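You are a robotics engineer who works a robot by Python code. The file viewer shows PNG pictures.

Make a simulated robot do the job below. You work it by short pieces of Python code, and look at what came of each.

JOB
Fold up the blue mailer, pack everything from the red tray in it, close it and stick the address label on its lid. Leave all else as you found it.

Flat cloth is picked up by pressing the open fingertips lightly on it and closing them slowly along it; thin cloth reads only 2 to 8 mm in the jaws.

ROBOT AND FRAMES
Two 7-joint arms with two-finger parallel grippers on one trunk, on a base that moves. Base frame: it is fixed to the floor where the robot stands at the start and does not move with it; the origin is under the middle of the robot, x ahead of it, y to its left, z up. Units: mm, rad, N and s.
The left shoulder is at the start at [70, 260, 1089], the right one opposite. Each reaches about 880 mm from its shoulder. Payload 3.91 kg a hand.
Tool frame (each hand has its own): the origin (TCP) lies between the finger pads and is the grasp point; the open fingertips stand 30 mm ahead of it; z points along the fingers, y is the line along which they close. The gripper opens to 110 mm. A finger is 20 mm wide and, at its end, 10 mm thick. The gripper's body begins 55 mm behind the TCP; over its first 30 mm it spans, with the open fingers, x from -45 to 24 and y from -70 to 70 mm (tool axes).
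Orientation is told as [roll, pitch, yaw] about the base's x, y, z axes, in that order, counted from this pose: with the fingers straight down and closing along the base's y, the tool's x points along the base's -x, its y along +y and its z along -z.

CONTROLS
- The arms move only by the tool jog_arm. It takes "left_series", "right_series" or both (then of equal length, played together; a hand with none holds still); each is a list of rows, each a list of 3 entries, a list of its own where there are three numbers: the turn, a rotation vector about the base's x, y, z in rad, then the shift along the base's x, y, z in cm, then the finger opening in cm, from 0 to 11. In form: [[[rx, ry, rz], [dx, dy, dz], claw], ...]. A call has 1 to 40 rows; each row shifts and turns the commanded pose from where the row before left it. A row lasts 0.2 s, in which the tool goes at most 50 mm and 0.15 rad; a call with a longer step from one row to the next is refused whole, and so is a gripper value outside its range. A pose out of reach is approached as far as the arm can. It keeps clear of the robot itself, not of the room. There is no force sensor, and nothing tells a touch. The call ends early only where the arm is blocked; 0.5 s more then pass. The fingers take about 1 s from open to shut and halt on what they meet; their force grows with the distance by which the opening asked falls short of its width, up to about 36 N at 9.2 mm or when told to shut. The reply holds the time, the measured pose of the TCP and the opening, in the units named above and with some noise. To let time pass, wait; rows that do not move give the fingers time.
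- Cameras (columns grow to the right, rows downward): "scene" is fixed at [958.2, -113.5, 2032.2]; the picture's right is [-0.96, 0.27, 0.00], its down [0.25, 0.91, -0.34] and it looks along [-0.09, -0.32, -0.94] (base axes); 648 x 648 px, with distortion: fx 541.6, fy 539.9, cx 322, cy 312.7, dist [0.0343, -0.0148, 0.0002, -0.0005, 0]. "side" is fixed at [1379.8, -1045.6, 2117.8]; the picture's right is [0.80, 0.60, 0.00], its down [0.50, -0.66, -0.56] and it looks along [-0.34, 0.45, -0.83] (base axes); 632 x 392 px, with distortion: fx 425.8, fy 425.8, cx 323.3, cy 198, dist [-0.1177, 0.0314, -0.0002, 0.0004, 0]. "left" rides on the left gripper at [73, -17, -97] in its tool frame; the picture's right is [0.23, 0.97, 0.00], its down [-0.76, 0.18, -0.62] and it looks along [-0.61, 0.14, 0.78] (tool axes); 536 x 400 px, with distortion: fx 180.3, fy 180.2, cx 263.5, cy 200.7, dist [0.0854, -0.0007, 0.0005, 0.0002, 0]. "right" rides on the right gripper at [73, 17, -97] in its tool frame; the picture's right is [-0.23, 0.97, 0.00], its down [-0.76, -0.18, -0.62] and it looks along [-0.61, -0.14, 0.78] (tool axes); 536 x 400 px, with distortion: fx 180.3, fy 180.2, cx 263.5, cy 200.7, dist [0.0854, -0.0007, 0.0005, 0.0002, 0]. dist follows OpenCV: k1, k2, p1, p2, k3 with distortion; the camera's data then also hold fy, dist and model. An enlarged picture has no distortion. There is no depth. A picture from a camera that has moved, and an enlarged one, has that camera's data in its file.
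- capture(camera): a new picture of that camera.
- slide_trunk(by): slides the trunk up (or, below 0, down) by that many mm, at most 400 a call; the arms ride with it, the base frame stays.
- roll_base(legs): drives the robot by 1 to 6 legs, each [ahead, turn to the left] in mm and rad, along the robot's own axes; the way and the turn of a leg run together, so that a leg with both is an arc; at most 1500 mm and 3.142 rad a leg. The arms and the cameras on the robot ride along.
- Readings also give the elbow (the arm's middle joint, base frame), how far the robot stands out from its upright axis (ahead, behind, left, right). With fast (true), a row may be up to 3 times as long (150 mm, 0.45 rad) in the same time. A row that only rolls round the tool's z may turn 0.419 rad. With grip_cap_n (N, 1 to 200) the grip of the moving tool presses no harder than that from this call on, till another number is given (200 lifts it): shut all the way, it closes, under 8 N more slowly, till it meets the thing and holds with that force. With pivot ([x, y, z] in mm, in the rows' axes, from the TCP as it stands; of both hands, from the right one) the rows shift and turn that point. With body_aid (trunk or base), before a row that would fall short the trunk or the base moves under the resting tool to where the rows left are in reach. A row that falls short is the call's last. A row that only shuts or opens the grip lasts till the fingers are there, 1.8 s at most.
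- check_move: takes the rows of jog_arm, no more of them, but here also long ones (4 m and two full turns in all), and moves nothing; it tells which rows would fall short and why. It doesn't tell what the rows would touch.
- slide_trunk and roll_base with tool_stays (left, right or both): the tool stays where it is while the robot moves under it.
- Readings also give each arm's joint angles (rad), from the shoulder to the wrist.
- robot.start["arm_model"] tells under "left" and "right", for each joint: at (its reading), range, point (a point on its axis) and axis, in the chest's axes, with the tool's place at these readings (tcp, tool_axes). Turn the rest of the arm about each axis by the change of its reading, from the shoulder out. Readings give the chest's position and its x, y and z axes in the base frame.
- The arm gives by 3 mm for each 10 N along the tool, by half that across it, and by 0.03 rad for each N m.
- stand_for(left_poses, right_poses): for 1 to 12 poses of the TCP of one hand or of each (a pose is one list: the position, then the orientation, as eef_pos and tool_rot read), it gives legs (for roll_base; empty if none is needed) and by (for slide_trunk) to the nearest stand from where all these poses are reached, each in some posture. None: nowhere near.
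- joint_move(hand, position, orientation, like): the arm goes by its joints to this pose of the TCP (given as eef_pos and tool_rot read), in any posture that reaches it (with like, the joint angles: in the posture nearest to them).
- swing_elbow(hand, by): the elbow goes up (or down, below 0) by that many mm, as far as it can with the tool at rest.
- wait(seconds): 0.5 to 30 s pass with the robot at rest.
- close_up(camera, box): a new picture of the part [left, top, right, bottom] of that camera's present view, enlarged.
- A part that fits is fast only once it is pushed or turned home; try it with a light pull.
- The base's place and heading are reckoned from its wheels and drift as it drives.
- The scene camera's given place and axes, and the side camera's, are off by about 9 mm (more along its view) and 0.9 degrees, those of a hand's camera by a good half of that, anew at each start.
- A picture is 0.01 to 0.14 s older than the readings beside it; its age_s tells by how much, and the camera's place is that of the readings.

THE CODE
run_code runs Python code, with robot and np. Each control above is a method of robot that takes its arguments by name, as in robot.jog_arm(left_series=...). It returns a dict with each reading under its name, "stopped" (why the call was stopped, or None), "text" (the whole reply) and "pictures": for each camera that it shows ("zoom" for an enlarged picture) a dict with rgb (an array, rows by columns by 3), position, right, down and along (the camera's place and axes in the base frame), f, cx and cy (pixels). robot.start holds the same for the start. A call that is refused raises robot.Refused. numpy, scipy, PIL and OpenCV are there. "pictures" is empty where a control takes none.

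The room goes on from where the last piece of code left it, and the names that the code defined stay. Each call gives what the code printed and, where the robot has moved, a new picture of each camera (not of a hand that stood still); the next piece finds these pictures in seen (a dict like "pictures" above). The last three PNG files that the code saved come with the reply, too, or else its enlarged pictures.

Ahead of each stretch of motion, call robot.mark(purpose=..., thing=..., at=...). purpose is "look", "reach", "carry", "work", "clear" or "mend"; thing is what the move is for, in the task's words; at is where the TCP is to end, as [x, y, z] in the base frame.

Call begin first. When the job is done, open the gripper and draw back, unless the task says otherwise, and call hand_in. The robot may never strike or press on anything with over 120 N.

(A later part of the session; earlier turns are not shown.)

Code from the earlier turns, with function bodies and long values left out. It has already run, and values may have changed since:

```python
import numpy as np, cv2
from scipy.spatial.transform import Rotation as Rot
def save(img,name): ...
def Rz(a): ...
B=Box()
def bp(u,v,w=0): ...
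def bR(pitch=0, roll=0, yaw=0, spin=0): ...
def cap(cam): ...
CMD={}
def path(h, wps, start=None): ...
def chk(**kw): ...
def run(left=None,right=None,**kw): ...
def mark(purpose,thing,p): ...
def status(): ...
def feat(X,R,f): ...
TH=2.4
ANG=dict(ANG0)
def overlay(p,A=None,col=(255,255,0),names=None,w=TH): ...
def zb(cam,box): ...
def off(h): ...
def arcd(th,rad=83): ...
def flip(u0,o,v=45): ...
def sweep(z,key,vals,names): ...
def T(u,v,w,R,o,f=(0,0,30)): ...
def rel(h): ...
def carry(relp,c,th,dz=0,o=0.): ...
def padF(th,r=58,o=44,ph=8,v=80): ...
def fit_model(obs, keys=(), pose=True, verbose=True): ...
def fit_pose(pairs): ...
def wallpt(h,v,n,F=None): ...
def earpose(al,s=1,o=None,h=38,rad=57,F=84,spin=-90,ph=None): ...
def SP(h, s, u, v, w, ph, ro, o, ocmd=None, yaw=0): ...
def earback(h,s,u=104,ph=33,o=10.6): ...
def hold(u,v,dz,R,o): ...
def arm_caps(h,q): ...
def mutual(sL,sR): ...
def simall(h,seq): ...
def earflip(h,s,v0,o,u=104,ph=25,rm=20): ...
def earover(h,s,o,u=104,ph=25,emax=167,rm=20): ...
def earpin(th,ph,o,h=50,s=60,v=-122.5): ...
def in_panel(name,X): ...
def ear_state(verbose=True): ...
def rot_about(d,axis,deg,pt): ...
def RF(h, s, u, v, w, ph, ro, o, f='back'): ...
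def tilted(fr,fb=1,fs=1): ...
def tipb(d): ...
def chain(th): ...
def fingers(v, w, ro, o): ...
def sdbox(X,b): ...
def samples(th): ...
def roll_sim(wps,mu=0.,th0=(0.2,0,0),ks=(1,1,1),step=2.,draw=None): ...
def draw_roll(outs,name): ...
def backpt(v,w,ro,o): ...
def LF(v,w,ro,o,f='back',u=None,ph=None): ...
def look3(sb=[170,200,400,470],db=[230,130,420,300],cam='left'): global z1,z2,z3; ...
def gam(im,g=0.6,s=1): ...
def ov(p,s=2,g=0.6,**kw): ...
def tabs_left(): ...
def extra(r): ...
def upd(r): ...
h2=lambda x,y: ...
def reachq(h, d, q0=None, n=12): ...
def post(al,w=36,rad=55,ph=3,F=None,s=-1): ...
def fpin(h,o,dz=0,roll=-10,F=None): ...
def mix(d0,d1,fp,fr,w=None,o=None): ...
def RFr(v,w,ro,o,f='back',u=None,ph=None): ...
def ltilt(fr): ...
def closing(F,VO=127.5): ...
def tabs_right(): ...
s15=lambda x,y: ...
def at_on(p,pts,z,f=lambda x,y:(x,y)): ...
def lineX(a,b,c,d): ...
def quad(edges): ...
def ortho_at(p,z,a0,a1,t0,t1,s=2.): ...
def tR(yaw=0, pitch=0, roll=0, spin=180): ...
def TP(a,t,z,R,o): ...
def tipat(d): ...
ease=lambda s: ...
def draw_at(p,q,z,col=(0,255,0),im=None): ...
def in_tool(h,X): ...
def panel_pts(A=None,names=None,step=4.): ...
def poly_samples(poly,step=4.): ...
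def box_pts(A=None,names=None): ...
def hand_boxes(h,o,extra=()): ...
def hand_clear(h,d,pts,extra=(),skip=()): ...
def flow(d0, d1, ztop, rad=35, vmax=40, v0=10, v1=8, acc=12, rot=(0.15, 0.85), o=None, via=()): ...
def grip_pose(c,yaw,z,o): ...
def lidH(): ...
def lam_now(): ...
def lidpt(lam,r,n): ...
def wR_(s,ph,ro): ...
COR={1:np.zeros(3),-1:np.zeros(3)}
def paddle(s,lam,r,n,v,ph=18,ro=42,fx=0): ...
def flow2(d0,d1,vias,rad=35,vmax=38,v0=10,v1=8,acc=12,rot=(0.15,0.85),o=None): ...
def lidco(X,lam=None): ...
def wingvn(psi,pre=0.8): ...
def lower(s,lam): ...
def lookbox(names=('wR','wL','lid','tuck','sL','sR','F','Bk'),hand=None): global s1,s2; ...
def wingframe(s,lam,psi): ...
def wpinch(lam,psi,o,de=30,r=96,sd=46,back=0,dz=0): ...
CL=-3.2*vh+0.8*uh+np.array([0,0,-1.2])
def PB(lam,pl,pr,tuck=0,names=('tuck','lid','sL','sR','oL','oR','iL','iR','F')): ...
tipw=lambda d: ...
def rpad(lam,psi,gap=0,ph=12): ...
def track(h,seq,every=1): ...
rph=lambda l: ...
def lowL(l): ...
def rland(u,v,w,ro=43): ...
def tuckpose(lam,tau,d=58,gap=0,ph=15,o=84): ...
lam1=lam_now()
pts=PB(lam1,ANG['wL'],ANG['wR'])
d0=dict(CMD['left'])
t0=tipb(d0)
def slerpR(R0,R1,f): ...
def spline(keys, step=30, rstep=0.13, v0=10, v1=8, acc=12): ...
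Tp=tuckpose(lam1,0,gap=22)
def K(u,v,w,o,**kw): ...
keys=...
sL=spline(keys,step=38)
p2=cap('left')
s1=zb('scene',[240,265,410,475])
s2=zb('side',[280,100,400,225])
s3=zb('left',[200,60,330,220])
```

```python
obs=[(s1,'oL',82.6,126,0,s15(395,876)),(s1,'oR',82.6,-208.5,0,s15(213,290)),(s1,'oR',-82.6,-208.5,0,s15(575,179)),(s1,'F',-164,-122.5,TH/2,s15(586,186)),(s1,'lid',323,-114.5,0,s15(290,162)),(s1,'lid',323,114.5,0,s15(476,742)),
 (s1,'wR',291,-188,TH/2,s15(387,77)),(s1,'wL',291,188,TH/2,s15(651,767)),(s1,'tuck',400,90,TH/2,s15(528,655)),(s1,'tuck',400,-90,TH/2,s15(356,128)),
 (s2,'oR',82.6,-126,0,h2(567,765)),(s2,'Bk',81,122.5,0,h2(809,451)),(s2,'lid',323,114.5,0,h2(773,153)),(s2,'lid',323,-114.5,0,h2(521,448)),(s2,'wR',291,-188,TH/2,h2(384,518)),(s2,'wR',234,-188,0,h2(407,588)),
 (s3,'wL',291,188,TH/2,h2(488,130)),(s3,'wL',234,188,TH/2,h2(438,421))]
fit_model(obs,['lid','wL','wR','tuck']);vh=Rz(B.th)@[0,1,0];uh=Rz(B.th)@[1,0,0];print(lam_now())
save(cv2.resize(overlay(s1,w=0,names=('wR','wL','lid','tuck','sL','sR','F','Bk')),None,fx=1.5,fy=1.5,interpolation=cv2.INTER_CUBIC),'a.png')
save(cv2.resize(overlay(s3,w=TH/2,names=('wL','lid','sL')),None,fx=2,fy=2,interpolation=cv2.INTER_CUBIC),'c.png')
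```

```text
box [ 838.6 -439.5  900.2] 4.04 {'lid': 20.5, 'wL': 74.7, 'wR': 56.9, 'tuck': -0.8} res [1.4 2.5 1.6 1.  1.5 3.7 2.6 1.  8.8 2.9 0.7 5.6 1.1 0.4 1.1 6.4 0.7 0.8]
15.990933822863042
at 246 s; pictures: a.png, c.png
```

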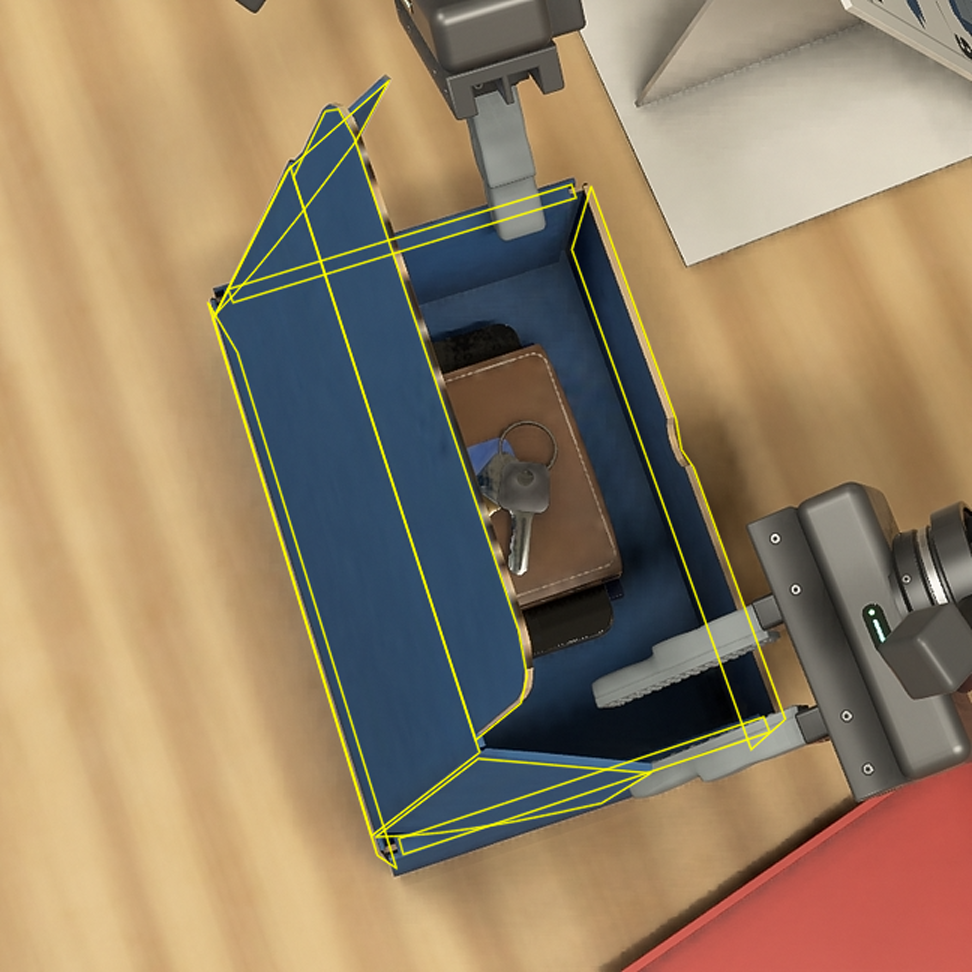

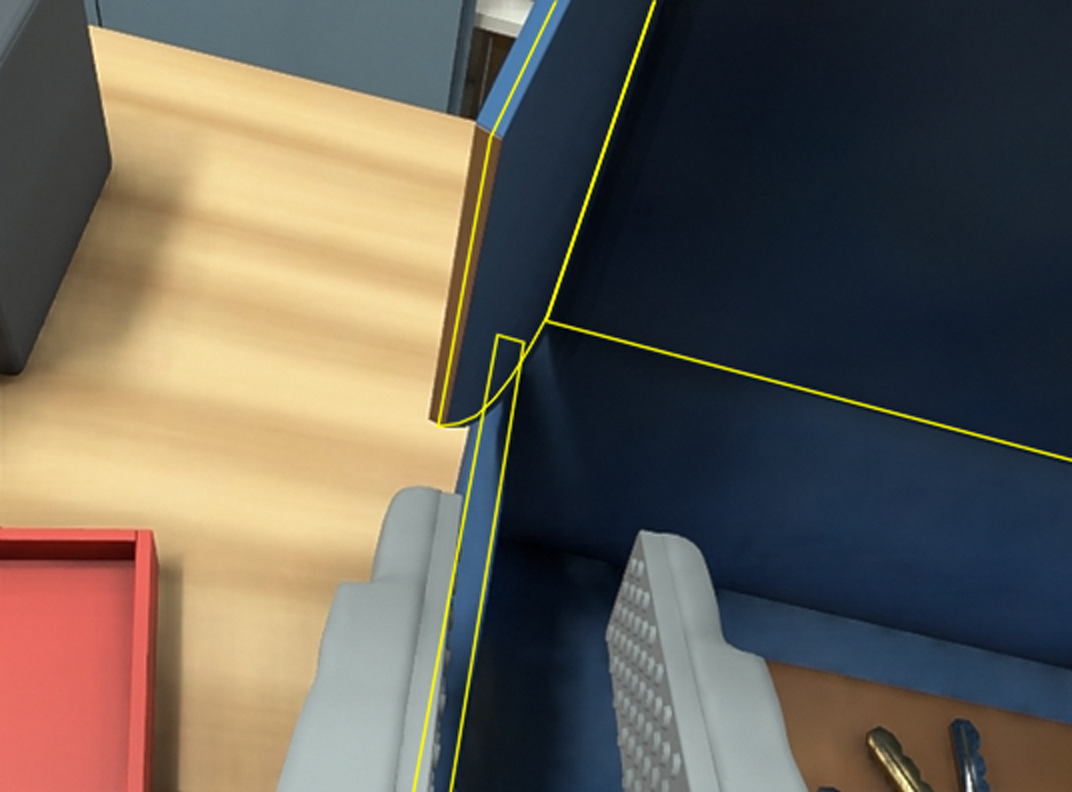

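```python
print(COR)
def lframe(s,lam):
    l=np.radians(lam);er=Rz(B.th)@[-np.sin(l),0,np.cos(l)];nn=Rz(B.th)@[np.cos(l),0,np.sin(l)];H=lidH()
    return bp(H[0],s*114.5,H[1]),er,nn,-s*vh
def sR_(s,lam,th,be):
    O,er,nn,vi=lframe(s,lam);t=np.radians(th);b=np.radians(be)
    Y=np.cos(t)*nn+np.sin(t)*vi;Z0=np.cos(t)*vi-np.sin(t)*nn;z=np.cos(b)*Z0-np.sin(b)*er;y=s*Y;x=np.cross(y,z)
    return np.c_[x,y,z],Y,Z0,(9 if x@Z0>0 else -9)
def strad(s,lam,psi,gap=0,th=30,be=35,r=95,sd=54,o=66):
    O,er,nn,vi=lframe(s,lam);R,Y,Z0,xc=sR_(s,lam,th,be);a=np.radians(psi)
    es=-np.cos(a)*vi-np.sin(a)*nn;eo=-np.sin(a)*vi+np.cos(a)*nn
    X=O+r*er+sd*es+(1.4+gap)*eo
    return dict(p=feat(X,R,(xc,-s*o/2,30))+COR[s],R=R,o=float(o))
def clampp(s,lam,th=30,be=35,r=95,D=20,g=1.5,up=0):
    O,er,nn,vi=lframe(s,lam);R,Y,Z0,xc=sR_(s,lam,th,be);t=np.radians(th)
    z0=73.5*np.sin(t)-2.5*np.cos(t)+D;yu=(1.4+up+z0*np.sin(t))/np.cos(t);yl=-73.5*np.cos(t)-2.5*np.sin(t)-g;o=yu-yl
    return dict(p=feat(O+r*er+yl*Y+z0*Z0,R,(xc,-s*o/2,30))+COR[s],R=R,o=float(o))
def nocor(s,d): return dict(d,p=d['p']-COR[s])
lam0=lam_now();PN=('tuck','lid','sL','sR','oL','oR','iL','iR','F','wL','wR')
for th in (20,25,30,35):
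  for be in (15,22,30,38):
    a=strad(-1,lam0,57,th=th,be=be);b=strad(-1,45,96,th=th,be=be);c=clampp(-1,45,th,be)
    seq=spline([CMD['right'],a,b,c])
    cc,e,q=simall('right',seq)
    sk=['f+','f-']
    print(th,be,'o',round(c['o']),'card',min(cc),cc[-1],e,q,hand_clear('right',nocor(-1,c),PB(45,89,89,0,names=PN),skip=sk+['F+']),hand_clear('right',nocor(-1,c),PB(45,89,89,100,names=('tuck',))),hand_clear('right',nocor(-1,c),PB(45,89,89,0,names=('sR','oR','iR'))))
```

```text
{1: array([ 1.421, -4.232, -2.   ]), -1: array([-0.016,  0.3  ,  0.   ])}
20 15 o 88 card -3 -3 34 [ 1.38 -0.04 -0.91  0.06 -1.44  0.49 -0.85] (7, 'F-', 'lid') (42, 'motor', 'tuck') (-3, 'f+', 'sR')
20 22 o 88 card -46 -46 0 [ 1.09  0.32 -0.9   1.27 -1.08  0.11 -0.06] (7, 'F-', 'lid') (35, 'motor', 'tuck') (-2, 'f+', 'sR')
20 30 o 88 card -44 -44 0 [ 1.22  0.41 -1.19  1.45 -0.85  0.04  0.18] (6, 'F-', 'lid') (27, 'body', 'tuck') (-1, 'f+', 'sR')
20 38 o 88 card -18 -18 0 [ 1.32  0.43 -1.36  1.56 -0.78 -0.11  0.34] (6, 'F-', 'lid') (18, 'body', 'tuck') (-1, 'f+', 'iR')
25 15 o 93 card -5 8 25 [ 1.42 -0.08 -1.14  0.06 -1.44  0.64 -0.79] (9, 'F-', 'lid') (36, 'motor', 'tuck') (-3, 'f+', 'sR')
25 22 o 93 card 9 9 44 [ 1.39 -0.06 -0.65  0.06 -1.44  0.07 -0.87] (8, 'F-', 'lid') (28, 'motor', 'tuck') (-3, 'f+', 'sR')
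25 30 o 93 card -45 -45 0 [ 1.09  0.25 -0.78  1.29 -1.25 -0.14 -0.06] (8, 'F-', 'lid') (21, 'body', 'tuck') (-2, 'f+', 'sR')
25 38 o 93 card -22 -22 0 [ 1.3   0.37 -1.24  1.48 -0.94 -0.1   0.25] (6, 'motor', 'tuck') (12, 'body', 'tuck') (-1, 'f+', 'iR')
30 15 o 100 card -17 41 14 [ 1.66  0.23 -2.31  1.16  0.21  0.74  0.76] (11, 'F-', 'lid') (30, 'motor', 'tuck') (-3, 'f+', 'sR')
30 22 o 100 card 7 23 34 [ 1.45 -0.1  -1.02  0.06 -1.44  0.38 -0.78] (10, 'F-', 'lid') (22, 'motor', 'tuck') (-3, 'f+', 'sR')
30 30 o 100 card 23 23 53 [ 1.42 -0.08 -0.44  0.06 -1.44 -0.29 -0.88] (9, 'F-', 'lid') (16, 'body', 'tuck') (-2, 'f+', 'sR')
30 38 o 100 card -46 -46 0 [ 1.19  0.25 -0.93  1.35 -1.24 -0.22  0.06] (0, 'motor', 'tuck') (6, 'body', 'tuck') (-2, 'f+', 'iR')
35 15 o 107 card -16 50 23 [ 1.67  0.18 -2.31  1.09  0.14  0.83  0.73] (12, 'F-', 'lid') (24, 'motor', 'tuck') (-4, 'f+', 'sR')
35 22 o 107 card -10 67 9 [ 1.77  0.17 -2.4   1.22  0.15  0.65  0.77] (12, 'F-', 'lid') (17, 'motor', 'tuck') (-3, 'f+', 'sR')
35 30 o 107 card 21 34 44 [ 1.46 -0.12 -0.65  0.06 -1.44 -0.15 -0.84] (5, 'body', 'wR') (11, 'body', 'tuck') (-3, 'f+', 'sR')
35 38 o 107 card 38 53 62 [ 1.53 -0.17 -0.95  0.06 -1.41  0.03 -0.7 ] (-4, 'motor', 'tuck') (0, 'body', 'tuck') (-2, 'f+', 'iR')
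at 246 s; pictures: none, as the robot has not moved
```

```python
def onestep(h,d):
    return simall(h,path(h,[(d['p'],d['R'],d['o'],25)]))
for th in (27,30,33,36):
  for be in (20,25,30,35):
    c=clampp(-1,46,th,be,r=104,D=17)
    cc,e,q=onestep('right',c)
    print(th,be,'o',round(c['o']),'z',(Rz(B.th).T@c['R'][:,2]).round(2),'card',cc[-1],e,q,hand_clear('right',nocor(-1,c),PB(46,89,89,0,names=PN),skip=['f+','f-','F+','F-']),hand_clear('right',nocor(-1,c),PB(46,89,89,100,names=('tuck',))),hand_clear('right',nocor(-1,c),PB(46,89,89,0,names=('sR','oR','iR'))))
```

```text
27 20 o 94 z [-0.05  0.84 -0.54] card 1 0 [ 1.42  0.38 -1.56  1.3  -0.65  0.44  0.22] (25, 'body', 'lid') (31, 'body', 'tuck') (-1, 'f+', 'sR')
27 25 o 94 z [ 0.02  0.81 -0.59] card 8 0 [ 1.44  0.4  -1.57  1.38 -0.65  0.32  0.27] (21, 'body', 'lid') (26, 'body', 'tuck') (0, 'f+', 'sR')
27 30 o 94 z [ 0.09  0.77 -0.63] card 16 0 [ 1.46  0.41 -1.58  1.45 -0.66  0.19  0.32] (17, 'body', 'lid') (21, 'body', 'tuck') (0, 'f+', 'sR')
27 35 o 94 z [ 0.15  0.73 -0.67] card 23 0 [ 1.49  0.4  -1.59  1.51 -0.68  0.07  0.37] (11, 'motor', 'tuck') (17, 'body', 'tuck') (0, 'f+', 'sR')
30 20 o 98 z [-0.08  0.81 -0.58] card 10 0 [ 1.45  0.35 -1.59  1.25 -0.69  0.48  0.19] (22, 'body', 'lid') (28, 'body', 'tuck') (-1, 'f+', 'sR')
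30 25 o 98 z [-0.01  0.78 -0.62] card 17 0 [ 1.47  0.37 -1.59  1.34 -0.69  0.36  0.24] (18, 'body', 'lid') (22, 'body', 'tuck') (-1, 'f+', 'sR')
30 30 o 98 z [ 0.06  0.75 -0.66] card 23 0 [ 1.49  0.38 -1.6   1.41 -0.7   0.23  0.3 ] (13, 'body', 'lid') (17, 'body', 'tuck') (-1, 'f+', 'sR')
30 35 o 98 z [ 0.13  0.71 -0.69] card 30 0 [ 1.51  0.38 -1.61  1.48 -0.72  0.11  0.35] (7, 'motor', 'tuck') (13, 'body', 'tuck') (-1, 'f+', 'sR')
33 20 o 102 z [-0.11  0.79 -0.61] card 18 0 [ 1.48  0.31 -1.61  1.2  -0.73  0.52  0.17] (18, 'body', 'lid') (25, 'body', 'tuck') (-1, 'f+', 'sR')
33 25 o 102 z [-0.04  0.76 -0.65] card 24 0 [ 1.5   0.33 -1.61  1.29 -0.73  0.39  0.22] (14, 'body', 'lid') (19, 'body', 'tuck') (-1, 'f+', 'sR')
33 30 o 102 z [ 0.03  0.73 -0.69] card 30 0 [ 1.52  0.34 -1.62  1.37 -0.74  0.27  0.27] (10, 'body', 'lid') (14, 'body', 'tuck') (-1, 'f+', 'sR')
33 35 o 102 z [ 0.1   0.69 -0.72] card 37 0 [ 1.54  0.34 -1.62  1.44 -0.75  0.15  0.33] (4, 'motor', 'tuck') (10, 'body', 'tuck') (-1, 'f+', 'sR')
36 20 o 106 z [-0.14  0.76 -0.63] card 27 0 [ 1.51  0.27 -1.64  1.15 -0.76  0.57  0.14] (15, 'body', 'lid') (22, 'body', 'tuck') (-1, 'f+', 'sR')
36 25 o 106 z [-0.07  0.73 -0.68] card 32 0 [ 1.53  0.29 -1.64  1.24 -0.77  0.44  0.19] (11, 'body', 'lid') (16, 'body', 'tuck') (-1, 'f+', 'sR')
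36 30 o 106 z [ 0.01  0.7  -0.71] card 38 0 [ 1.54  0.31 -1.64  1.32 -0.77  0.31  0.25] (7, 'body', 'lid') (10, 'body', 'tuck') (-1, 'f+', 'sR')
36 35 o 106 z [ 0.08  0.66 -0.74] card 45 0 [ 1.56  0.31 -1.64  1.39 -0.79  0.19  0.3 ] (1, 'motor', 'tuck') (8, 'body', 'tuck') (-1, 'f+', 'sR')
at 246 s; pictures: none, as the robot has not moved
```

```python
def mkR(s,z,Y):
    z=Rz(B.th)@np.array(z,float);z/=np.linalg.norm(z);Y=Rz(B.th)@np.array(Y,float);Y-=z*(Y@z);Y/=np.linalg.norm(Y);y=s*Y
    return np.c_[np.cross(y,z),y,z]
def wpush(s,lam,psi,R,o=None,gap=0,r=95,sd=57,gapu=0):
    O,er,nn,vi=lframe(s,lam);a=np.radians(psi);es=-np.cos(a)*vi-np.sin(a)*nn;eo=-np.sin(a)*vi+np.cos(a)*nn
    X=O+r*er+sd*es+(1.4+gap)*eo;Y=s*R[:,1]
    lo=min([np.array([x,-s*k,30.]) for x in(-9,9) for k in(0,8)],key=lambda f:(R@f)@eo)
    up=min([np.array([x,s*k,30.]) for x in(-9,9) for k in(0,8)],key=lambda f:(R@f)@nn)
    if o is None: o=(1.4+gapu-(X-O+R@(up-lo))@nn)/(Y@nn)
    d=dict(p=X-R@(lo+[0,-s*o/2,0])+COR[s],R=R,o=float(o))
    U=d['p']-COR[s]+R@(up+[0,s*o/2,0])-O;d['info']=(round(o),np.array([U@er,U@nn,U@vi]).round(0))
    return d
LAMC=44
Cl=clampp(-1,LAMC,31,29,r=108,D=17)
R1=mkR(-1,(0.22,0.67,-0.71),(0.74,0.4,0.55))
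RL=mkR(1,(0.42,-0.56,-0.71),(0.8,-0.12,0.57))
wR0,wL0=ANG['wR'],ANG['wL']
A0=wpush(-1,lam0,wR0,R1,o=84,gap=4);A1=wpush(-1,lam0,97,R1,gapu=3);print(A0['info'],A1['info'])
L0=wpush(1,lam0,wL0,RL,o=84,gap=4);L1=wpush(1,lam0,97,RL,o=84);print(L0['info'],L1['info'])
def Rr(l): return slerpR(R1,Cl['R'],np.clip((l-lam0)/(LAMC-lam0),0,1))
for l in (22,30,38,44):
    d=wpush(-1,l,97,Rr(l),r=95+10*(l-16)/28);print(l,d['info'],hand_clear('right',nocor(-1,d),PB(l,90,97,0,names=PN),skip=['f+','f-']))
c0=CMD['right'];l0=CMD['left']
def PT_(X,R,o): return dict(p=np.array(X)-R[:,2]*30,R=R,o=float(o))
kR=[c0,PT_(bp(-46,-150,128),slerpR(c0['R'],R1,0.1),0),PT_(bp(-12,-186,170),slerpR(c0['R'],R1,0.55),10),PT_(tipw(A0)-14*vh-8*uh,R1,70),A0]
kL=[l0,PT_(bp(-24,150,126),slerpR(l0['R'],RL,0.22),26),PT_(bp(0,178,150),slerpR(l0['R'],RL,0.6),40),PT_(tipw(L0)+18*vh-5*uh,slerpR(l0['R'],RL,0.92),76),L0]
sR=spline(kR,step=32);sL=spline(kL,step=32)
Pn=PB(lam0,wL0,wR0,0,names=PN)
print(len(sR),[hand_clear('right',nocor(-1,d),Pn) for d in sR]);print(len(sL),[hand_clear('left',nocor(1,d),Pn) for d in sL])
print(simall('right',sR));track('right',sR+[A1],2);track('left',sL+[L1],2)
print(hand_clear('right',nocor(-1,A1),PB(lam0,97,97,0,names=PN),skip=['f+','f-']),hand_clear('left',nocor(1,L1),PB(lam0,97,97,0,names=PN),skip=['f-']))
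chk(left=sL,right=sR)
```

```text
(84, array([128.,  34.,  -1.])) (71, array([120.,   4.,  32.]))
(84, array([125.,  33.,  -9.])) (84, array([123.,  22.,  16.]))
22 (67, array([115.,   1.,  33.])) (2, 'F-', 'lid')
30 (66, array([111.,   1.,  35.])) (5, 'F-', 'lid')
38 (67, array([107.,   1.,  38.])) (8, 'F-', 'lid')
44 (68, array([105.,   1.,  40.])) (10, 'F-', 'lid')
11 [(6, 'f+', 'sR'), (25, 'body', 'wR'), (32, 'F-', 'wR'), (24, 'f-', 'wR'), (23, 'f-', 'wR'), (19, 'f-', 'wR'), (16, 'f-', 'wR'), (22, 'f-', 'wR'), (17, 'f+', 'wR'), (10, 'f+', 'wR'), (3, 'f+', 'wR')]
15 [(13, 'f-', 'wL'), (16, 'f+', 'wL'), (13, 'f+', 'wL'), (11, 'f+', 'wL'), (15, 'f+', 'wL'), (16, 'f+', 'wL'), (17, 'f+', 'wL'), (21, 'F+', 'wL'), (26, 'f+', 'wL'), (28, 'f+', 'wL'), (29, 'f+', 'wL'), (28, 'f+', 'lid'), (26, 'f-', 'wL'), (12, 'f-', 'wL'), (3, 'f-', 'wL')]
([34, 45, 59, 68, 71, 71, 74, 82, 81, 79, 78], 0, array([ 1.65,  0.41, -1.61,  1.32, -0.8 ,  0.23,  0.48]))
0 [ 1.57  0.45 -1.77  1.58 -0.65  0.23 -0.25] elbow [ 625. -948. 1262.] wrist [ 769. -707. 1158.] 0.0
2 [ 1.62  0.55 -1.73  1.65 -0.7   0.26 -0.14] elbow [ 610. -982. 1282.] wrist [ 766. -745. 1196.] 0.0
4 [ 1.64  0.61 -1.67  1.64 -0.74  0.26  0.07] elbow [  599. -1001.  1290.] wrist [ 772. -772. 1220.] 0.0
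6 [ 1.64  0.6  -1.63  1.6  -0.77  0.23  0.28] elbow [ 601. -998. 1291.] wrist [ 781. -772. 1232.] 0.0
8 [ 1.65  0.5  -1.6   1.45 -0.8   0.21  0.47] elbow [ 617. -965. 1294.] wrist [ 809. -749. 1243.] 0.0
10 [ 1.65  0.41 -1.61  1.32 -0.8   0.23  0.48] elbow [ 629. -931. 1296.] wrist [ 830. -724. 1245.] 0.0
11 [ 1.62  0.36 -1.6   1.38 -0.79  0.14  0.54] elbow [ 635. -915. 1287.] wrist [ 811. -687. 1233.] 0.0
0 [ 1.63  0.76 -2.13  2.1  -0.12 -1.16 -1.01] elbow [ 552.  -50. 1269.] wrist [ 632. -307. 1114.] 0.0
2 [ 1.65  0.84 -1.98  2.1  -0.53 -0.96 -0.56] elbow [ 532.  -29. 1279.] wrist [ 640. -276. 1142.] 0.0
4 [ 1.71  0.88 -1.93  2.04 -0.67 -0.71 -0.31] elbow [ 519.  -17. 1294.] wrist [ 662. -248. 1170.] 0.0
6 [ 1.74  0.91 -1.89  1.92 -0.72 -0.43 -0.15] elbow [ 511.  -11. 1303.] wrist [ 692. -219. 1196.] 0.0
8 [ 1.75  0.91 -1.84  1.78 -0.76 -0.17 -0.01] elbow [ 512.  -12. 1308.] wrist [ 725. -196. 1217.] 0.0
10 [ 1.75  0.84 -1.79  1.58 -0.79  0.08  0.13] elbow [ 529.  -28. 1313.] wrist [ 767. -183. 1239.] 0.0
12 [ 1.72  0.77 -1.74  1.38 -0.8   0.29  0.26] elbow [ 550.  -51. 1309.] wrist [ 807. -177. 1248.] 0.0
14 [ 1.68  0.73 -1.69  1.31 -0.8   0.37  0.36] elbow [ 559.  -61. 1300.] wrist [ 820. -182. 1241.] 0.0
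15 [ 1.67  0.73 -1.67  1.4  -0.78  0.3   0.41] elbow [ 560.  -61. 1295.] wrist [ 808. -206. 1236.] 0.0
(2, 'F-', 'lid') (12, 'F-', 'wL')
left 15 rows; sim (np.float64(0.0), 155, array([ 1.68,  0.73, -1.69,  1.31, -0.8 ,  0.37,  0.36])) | every row is in reach
right 11 rows; sim (np.float64(0.0), 34, array([ 1.65,  0.41, -1.61,  1.32, -0.8 ,  0.23,  0.48])) | every row is in reach
at 246 s; pictures: scene, side
```

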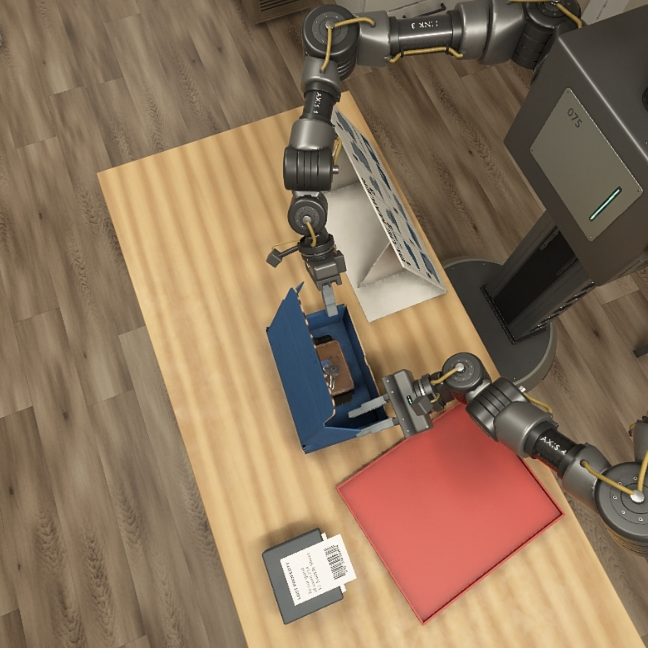

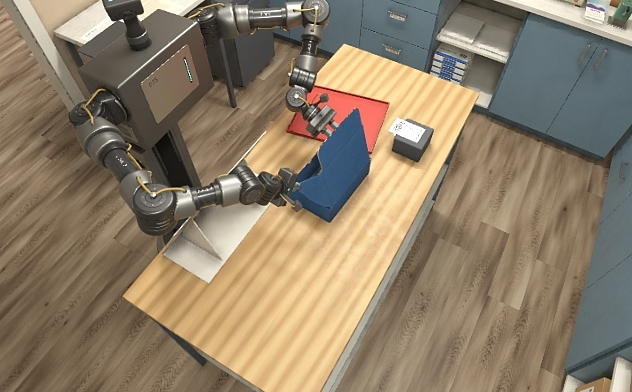

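```python
OR=70
A0=wpush(-1,lam0,wR0,R1,o=OR,gap=4)
kR=[c0,dict(c0,p=c0['p']+[0,0,9]-2*vh),PT_(bp(-46,-150,132),slerpR(c0['R'],R1,0.12),0),PT_(bp(-14,-186,170),slerpR(c0['R'],R1,0.55),10),PT_(tipw(A0)-14*vh-6*uh,slerpR(c0['R'],R1,0.95),OR),A0]
sR=spline(kR,step=24,rstep=0.1,v0=5);sL=spline(kL,step=32)
cR_=[hand_clear('right',nocor(-1,d),Pn) for d in sR];print(len(sR),len(sL),cR_)
assert min(c[0] for c in cR_[1:-1])>5
mark('mend','blue mailer lid wings',A0['p'])
r=run(left=sL,right=sR);status();lookbox()
wl=cap('left');wr=cap('right');save(np.hstack([gam(overlay(wl,w=TH/2,names=['wL','lid']),.8),gam(overlay(wr,w=TH/2,names=['wR','lid']),.8)]),'c.png')
```

```text
12 15 [(5, 'f+', 'sR'), (20, 'body', 'wR'), (35, 'F-', 'wR'), (30, 'F-', 'wR'), (25, 'f-', 'wR'), (23, 'f-', 'wR'), (21, 'f-', 'wR'), (14, 'f-', 'wR'), (20, 'f-', 'wR'), (21, 'f+', 'wR'), (12, 'f+', 'wR'), (3, 'f+', 'wR')]
left tip(box) [ 56.2 134.1 185.4] meas-cmd [0.9 2.3 1.3] [0.002 0.001 0.003] open 84.2 q [ 1.68  0.74 -1.68  1.31 -0.82  0.37  0.35] card 285
right tip(box) [  57.  -139.9  185. ] meas-cmd [ 1.7 -0.3  0.4] [0.005 0.    0.002] open 70.1 q [ 1.64  0.42 -1.61  1.34 -0.8   0.22  0.49] card 75
t 249.8 chest [274.5, -523.5, 1268.5]
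at 250 s; pictures: scene, right, left, side, a.png, b.png, c.png
```

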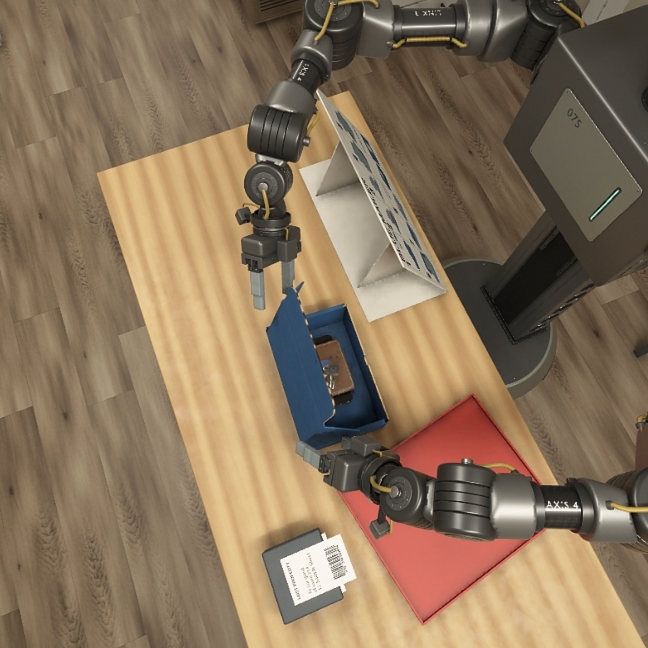

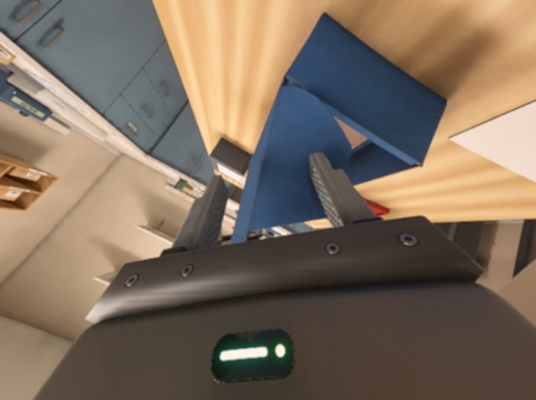

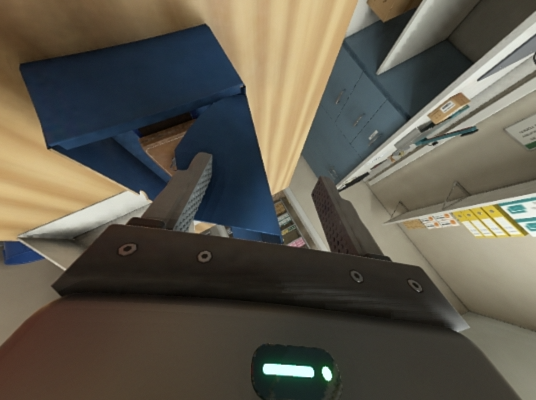

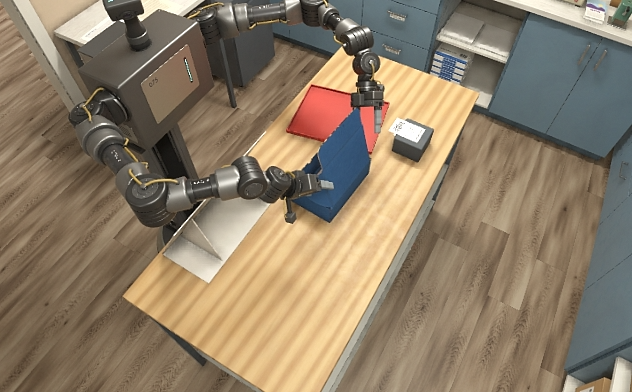

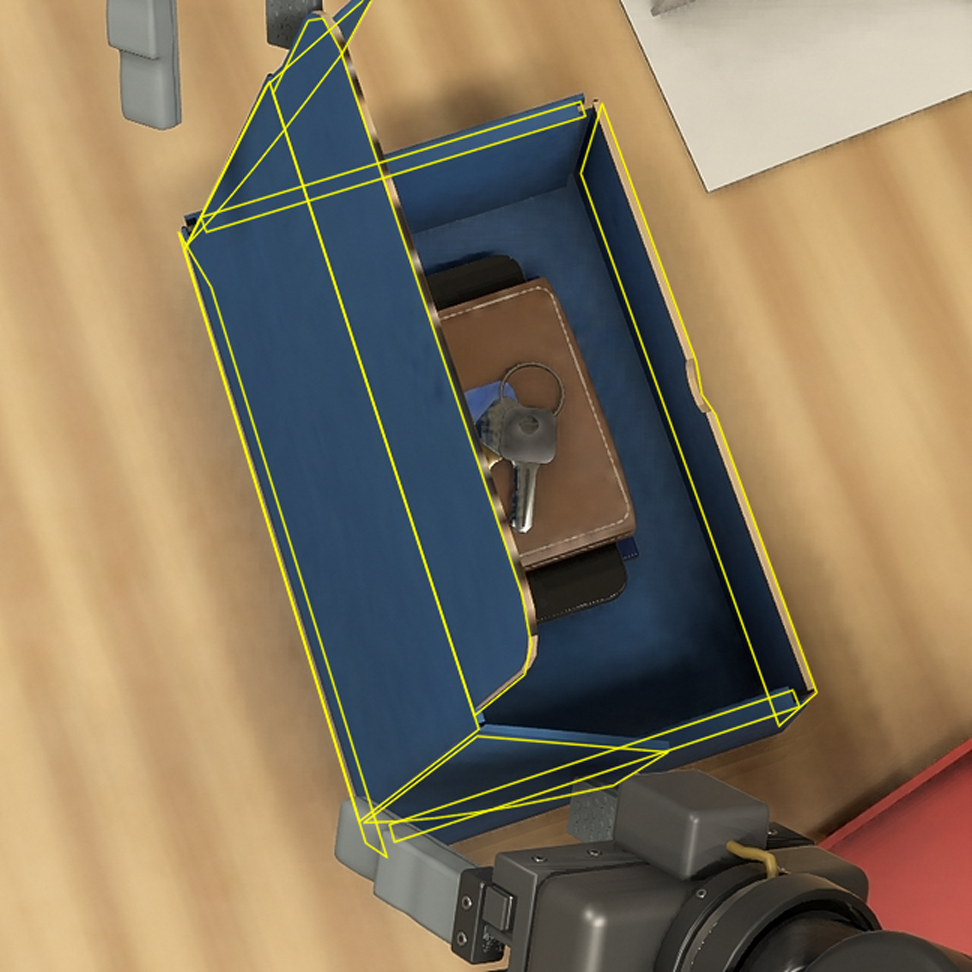

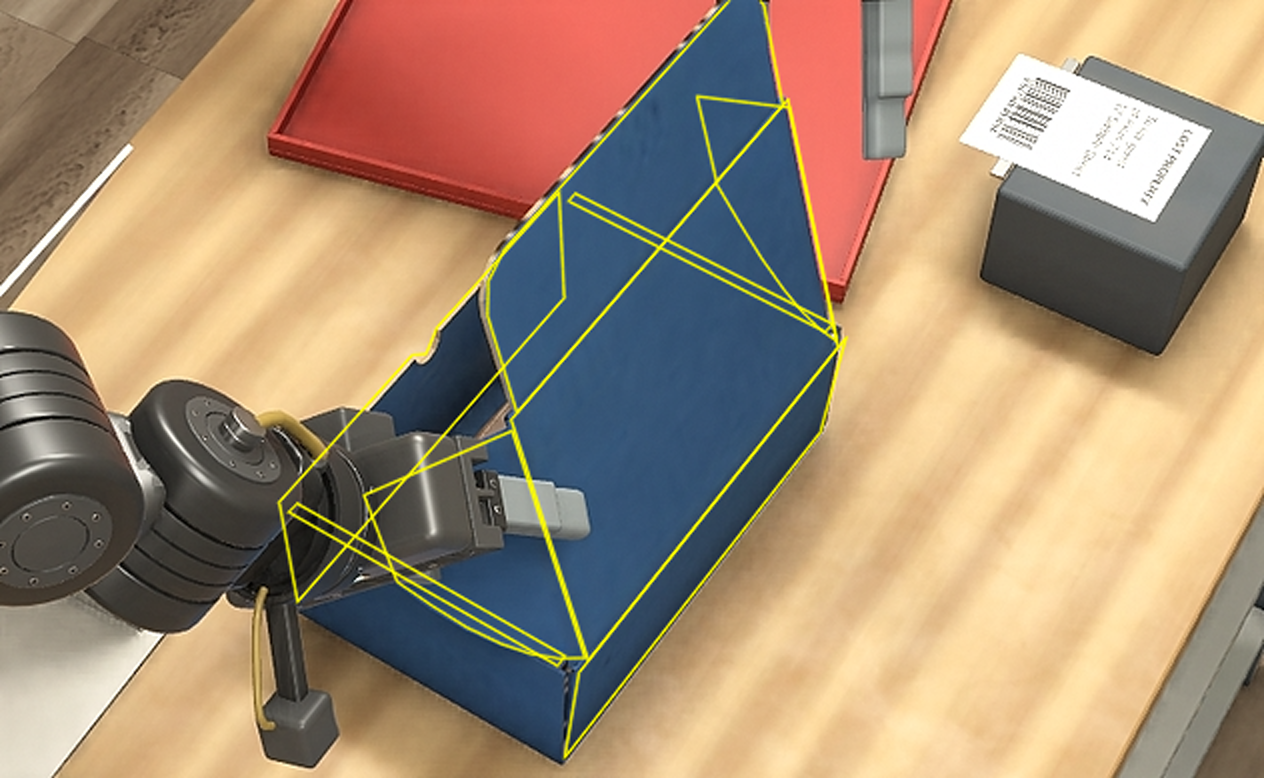

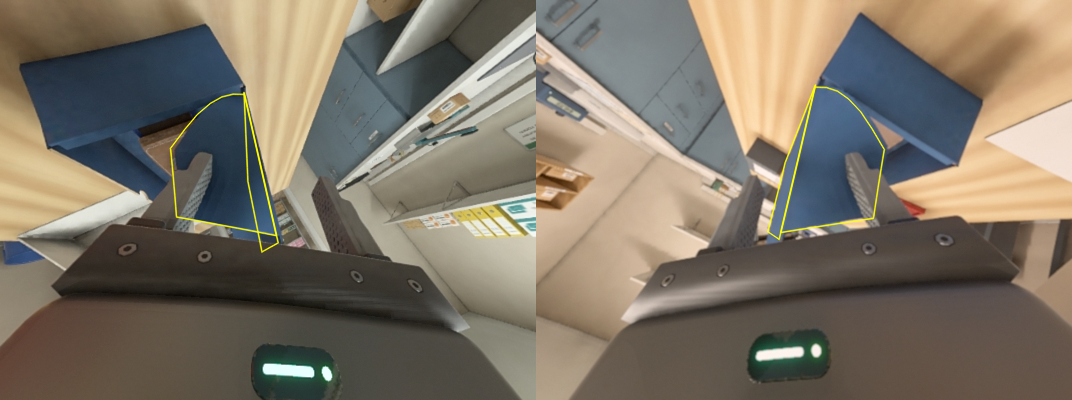

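```python
from scipy.optimize import brentq
def rlow(l,psi=98,gapu=0):
    R=Rr(l);rr=95+10*(l-16)/28
    f=lambda sd: wpush(-1,l,psi,R,r=rr,sd=sd,gapu=gapu)['o']-OR
    sd=brentq(f,30,90);d=wpush(-1,l,psi,R,o=OR,r=rr,sd=sd);d['sd']=sd;return d
fR=[wpush(-1,lam0,p,R1,o=OR,sd=sd) for p,sd in zip(np.linspace(wR0,98,6)[1:],(57,57,56.5,56,55.5))]
fL=[wpush(1,lam0,p,RL,o=84) for p in np.linspace(wL0,98,6)[1:]]
ls=[18,22,26,30,33]
gR=[rlow(l) for l in ls];gL=[wpush(1,l,98,RL,o=84,r=95+6*(l-16)/17) for l in ls]
print([d['info'] for d in fR]);print([(round(d['sd']),d['info']) for d in gR])
print([hand_clear('left',nocor(1,d),PB(l,98,98,0,names=PN),skip=['f-']) for l,d in zip(ls,gL)]);print([hand_clear('right',nocor(-1,d),PB(l,98,98,0,names=PN),skip=['f-','f+']) for l,d in zip(ls,gR)])
cc=simall('right',fR+gR);print(cc,mutual(fL+gL,fR+gR));assert min(cc[0])>20
mark('work','blue mailer lid and its wings',gR[-1]['p'])
r=run(left=fL+gL,right=fR+gR);status()
ANG.update(lid=33+90-ANG['Bk'],wL=98,wR=98);lookbox()
wl=zb('left',[100,20,340,200]);wr=zb('right',[196,20,436,200]);save(np.hstack([gam(wl['rgb'],.7),gam(wr['rgb'],.7)]),'c.png')
```

```text
[(70, array([123.,  16.,   4.])), (70, array([120.,   6.,   8.])), (70, array([120.,   4.,  16.])), (70, array([120.,   4.,  24.])), (70, array([120.,   5.,  32.]))]
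[(59, (70, array([119.,   1.,  34.]))), (60, (70, array([116.,   1.,  35.]))), (60, (70, array([114.,   1.,  37.]))), (60, (70, array([112.,   1.,  38.]))), (60, (70, array([110.,   1.,  39.])))]
[(12, 'F-', 'wL'), (12, 'F-', 'wL'), (12, 'F-', 'wL'), (11, 'F-', 'wL'), (11, 'F-', 'wL')]
[(0, 'F-', 'lid'), (2, 'F-', 'lid'), (4, 'F-', 'lid'), (5, 'F-', 'lid'), (6, 'F-', 'lid')]
([74, 70, 69, 69, 69, 66, 62, 57, 53, 49], 0, array([ 1.57,  0.38, -1.61,  1.39, -0.73,  0.25,  0.41])) [214, 206, 194, 181, 169, 168, 166, 164, 162, 161]
left tip(box) [ 22.8 109.6 158.5] meas-cmd [-1.2  3.8  1.7] [-0.003  0.003 -0.   ] open 84.3 q [ 1.62  0.79 -1.66  1.5  -0.76  0.24  0.42] card 253
right tip(box) [ 12.1 -98.6 156.2] meas-cmd [ 0.2 -3.1  3. ] [0.003 0.001 0.002] open 70.1 q [ 1.56  0.38 -1.6   1.38 -0.74  0.25  0.4 ] card 50
t 252.2 chest [273.3, -522.8, 1270.9]
at 252 s; pictures: scene, right, left, side, a.png, b.png, c.png
```

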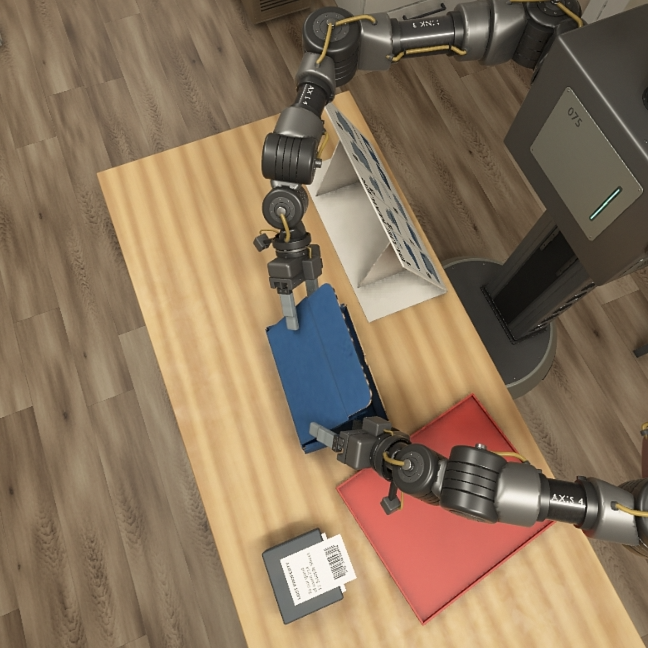

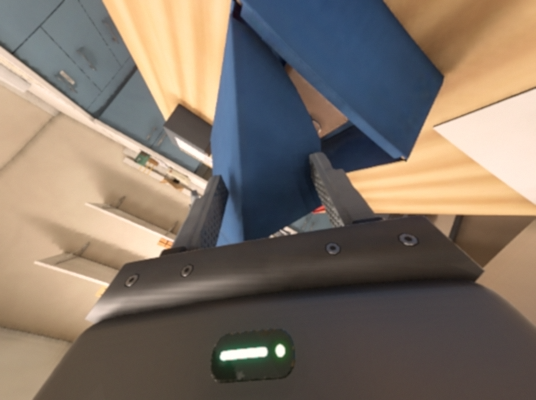

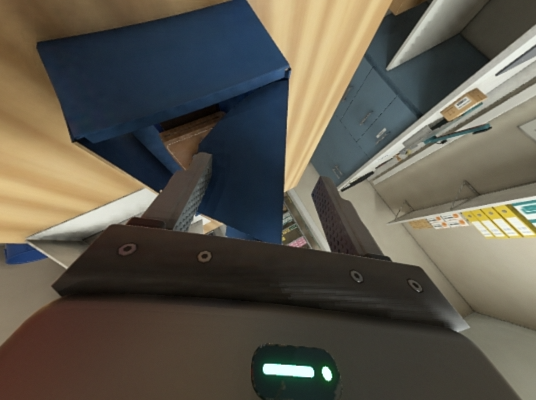

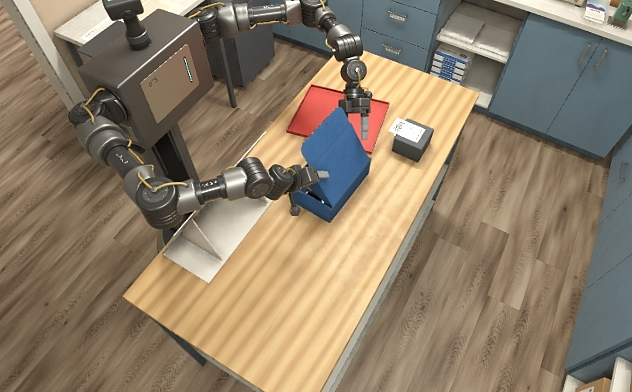

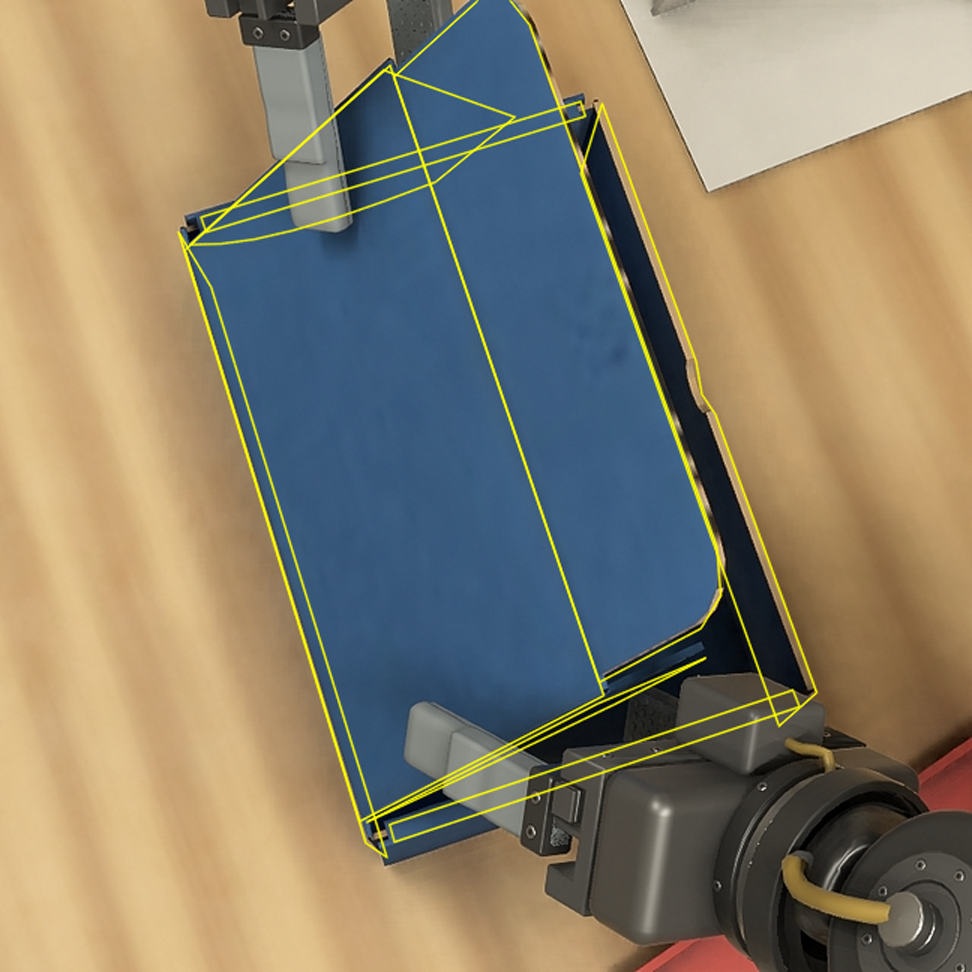

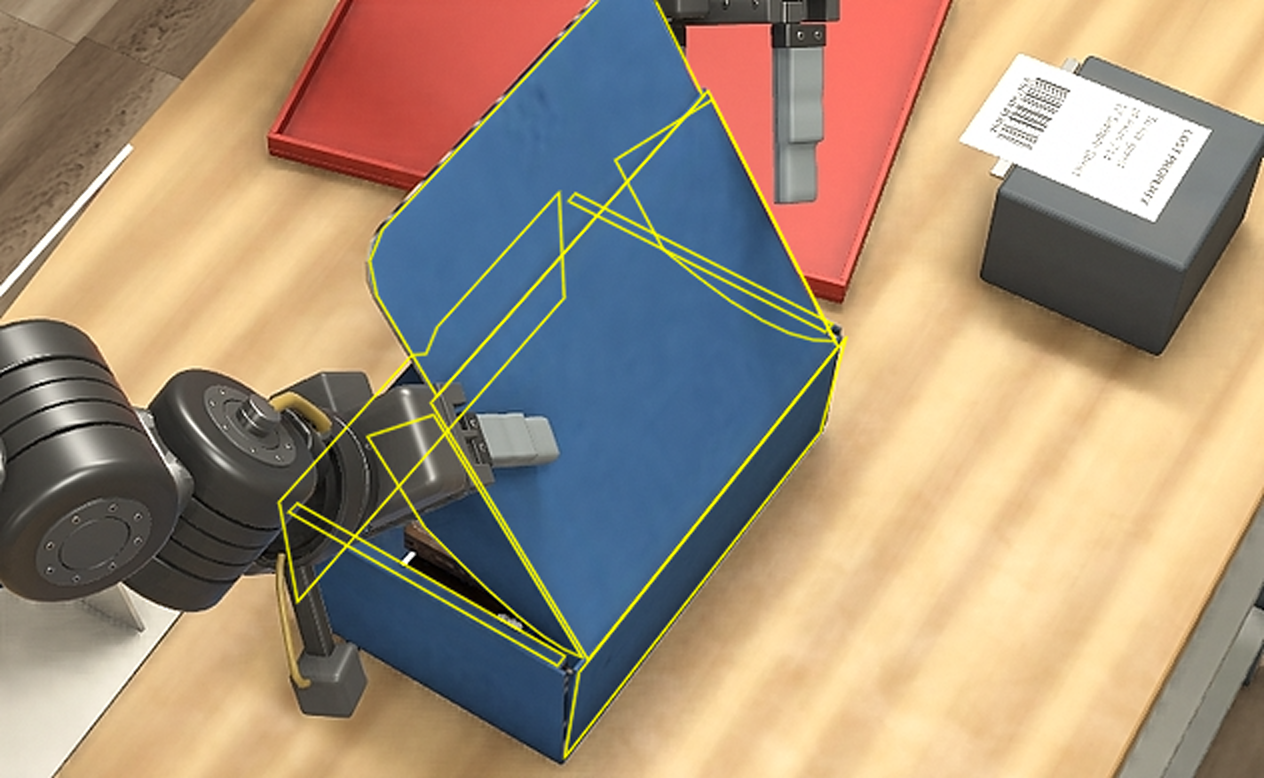

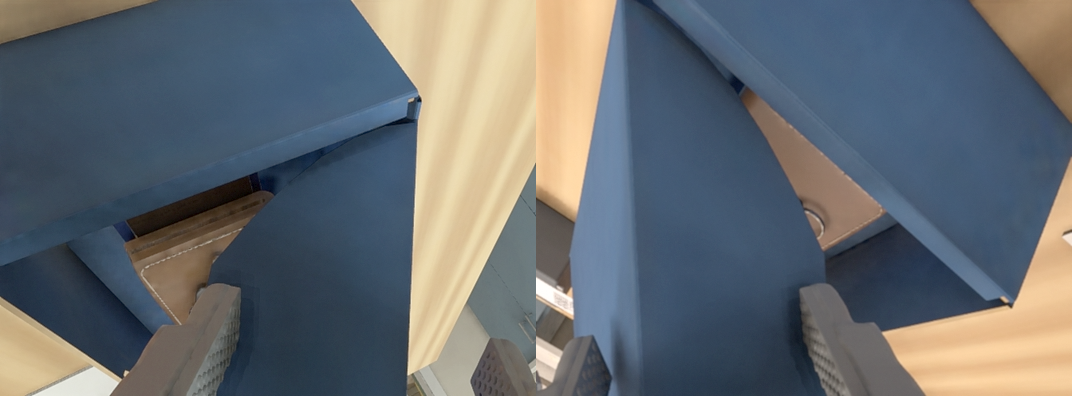

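```python
LAMC=44
Cl=clampp(-1,LAMC,31,29,r=110,D=19,g=4);print(Cl['o'])
ls=[36,39.5,42.5,LAMC]
gR=[rlow(l,psi=97) for l in ls]
a=gR[-1];O,er,nn,vi=lframe(-1,LAMC)
def keepup(d,o,dv=0,dr=0): return dict(p=d['p']+d['R'][:,1]*(o-d['o'])/2+dv*vi+dr*er,R=d['R'],o=float(o))
op=Cl['o'];e=keepup(a,op);dd=Cl['p']-e['p'];print('rest of the way (r,n,v_in)',(dd@er).round(1),(dd@nn).round(1),(dd@vi).round(1))
gR+=[keepup(a,OR+(op-OR)*0.5,0,dd@er*0.5),keepup(a,op,0,dd@er),keepup(a,op,2,dd@er),keepup(a,op,dd@vi*0.6,dd@er),Cl]
print([hand_clear('right',nocor(-1,d),PB(LAMC,89,89,0,names=('sR','oR','iR'))) for d in gR[3:]])
print([hand_clear('right',nocor(-1,d),PB(LAMC,89,89,0,names=('wR',))) for d in gR[3:]])
print([hand_clear('right',nocor(-1,d),PB(LAMC,89,89,0,names=('tuck','lid')),skip=['f-']) for d in gR[3:]])
gL=[wpush(1,l,p,RL,o=84,r=102) for l,p in zip(ls[:2],(98,96))]
Tp=tuckpose(LAMC,0,gap=22)
kL=[gL[-1],PT_(tipw(gL[-1])+22*vh+6*nn,RL,84),PT_(bp(22,140,215),slerpR(RL,Tp['R'],0.3),84),PT_(bp(8,95,278),slerpR(RL,Tp['R'],0.7),84),Tp]
gL+=spline(kL,step=34)
print(len(gL),[hand_clear('left',nocor(1,d),PB(LAMC,89,89,0,names=PN)) for d in gL[2:]])
print(simall('right',gR),mutual(gL,gR));track('left',gL,3)
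taus=[6,18,31,44,57,70,82,93,101,105]
tL=[tuckpose(LAMC+2,t) for t in taus]
print(mutual(gL+tL,gR)[-10:],simall('left',gL+tL)[0][-10:])
chk(left=gL+tL,right=gR)
```

```text
102.7971932129519
rest of the way (r,n,v_in) 5.0 0.0 22.8
[(19, 'f+', 'sR'), (12, 'f+', 'oR'), (11, 'f+', 'sR'), (10, 'f+', 'sR'), (3, 'f+', 'oR'), (4, 'f+', 'sR')]
[(-4, 'f+', 'wR'), (0, 'f+', 'wR'), (15, 'f+', 'wR'), (14, 'f+', 'wR'), (8, 'f+', 'wR'), (3, 'f+', 'wR')]
[(10, 'F-', 'lid'), (10, 'F-', 'lid'), (10, 'F-', 'lid'), (10, 'F-', 'lid'), (10, 'F-', 'lid'), (10, 'F-', 'lid')]
12 [(8, 'f-', 'wL'), (20, 'f-', 'wL'), (24, 'f-', 'wL'), (25, 'f-', 'lid'), (22, 'f-', 'tuck'), (28, 'f-', 'tuck'), (28, 'f-', 'tuck'), (26, 'f-', 'tuck'), (24, 'f-', 'tuck'), (22, 'f-', 'tuck')]
([46, 42, 40, 38, 36, 34, 34, 33, 32], 0, array([ 1.52,  0.36, -1.62,  1.38, -0.71,  0.3 ,  0.32])) [161, 162, 176, 191, 201, 207, 200, 181, 152, 132, 117, 109]
0 [ 1.61  0.79 -1.66  1.52 -0.75  0.22  0.43] elbow [ 546.  -44. 1279.] wrist [ 783. -205. 1209.] 0.0
3 [ 1.66  0.81 -1.68  1.48 -0.81  0.26  0.41] elbow [ 541.  -38. 1294.] wrist [ 787. -183. 1230.] 0.0
6 [ 1.93  0.63 -1.72  1.44 -1.19  0.22  0.67] elbow [ 564.  -93. 1382.] wrist [ 786. -249. 1350.] 0.0
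9 [ 2.02  0.31 -1.76  1.33 -1.41  0.23  0.93] elbow [ 596. -206. 1428.] wrist [ 784. -379. 1387.] 0.0
11 [ 2.03  0.18 -1.79  1.26 -1.44  0.26  0.99] elbow [ 602. -253. 1434.] wrist [ 784. -427. 1385.] 0.0
[91, 84, 75, 65, 55, 48, 43, 40, 40, 40] [108, 98, 89, 81, 77, 76, 79, 83, 87, 90]
left 22 rows; sim (np.float64(0.0), 76, array([ 1.84,  0.25, -1.81,  1.46, -1.32,  0.04,  1.14])) | every row is in reach
right 9 rows; sim (np.float64(0.0), 32, array([ 1.52,  0.36, -1.62,  1.38, -0.71,  0.3 ,  0.32])) | every row is in reach
at 252 s; pictures: scene, side
```

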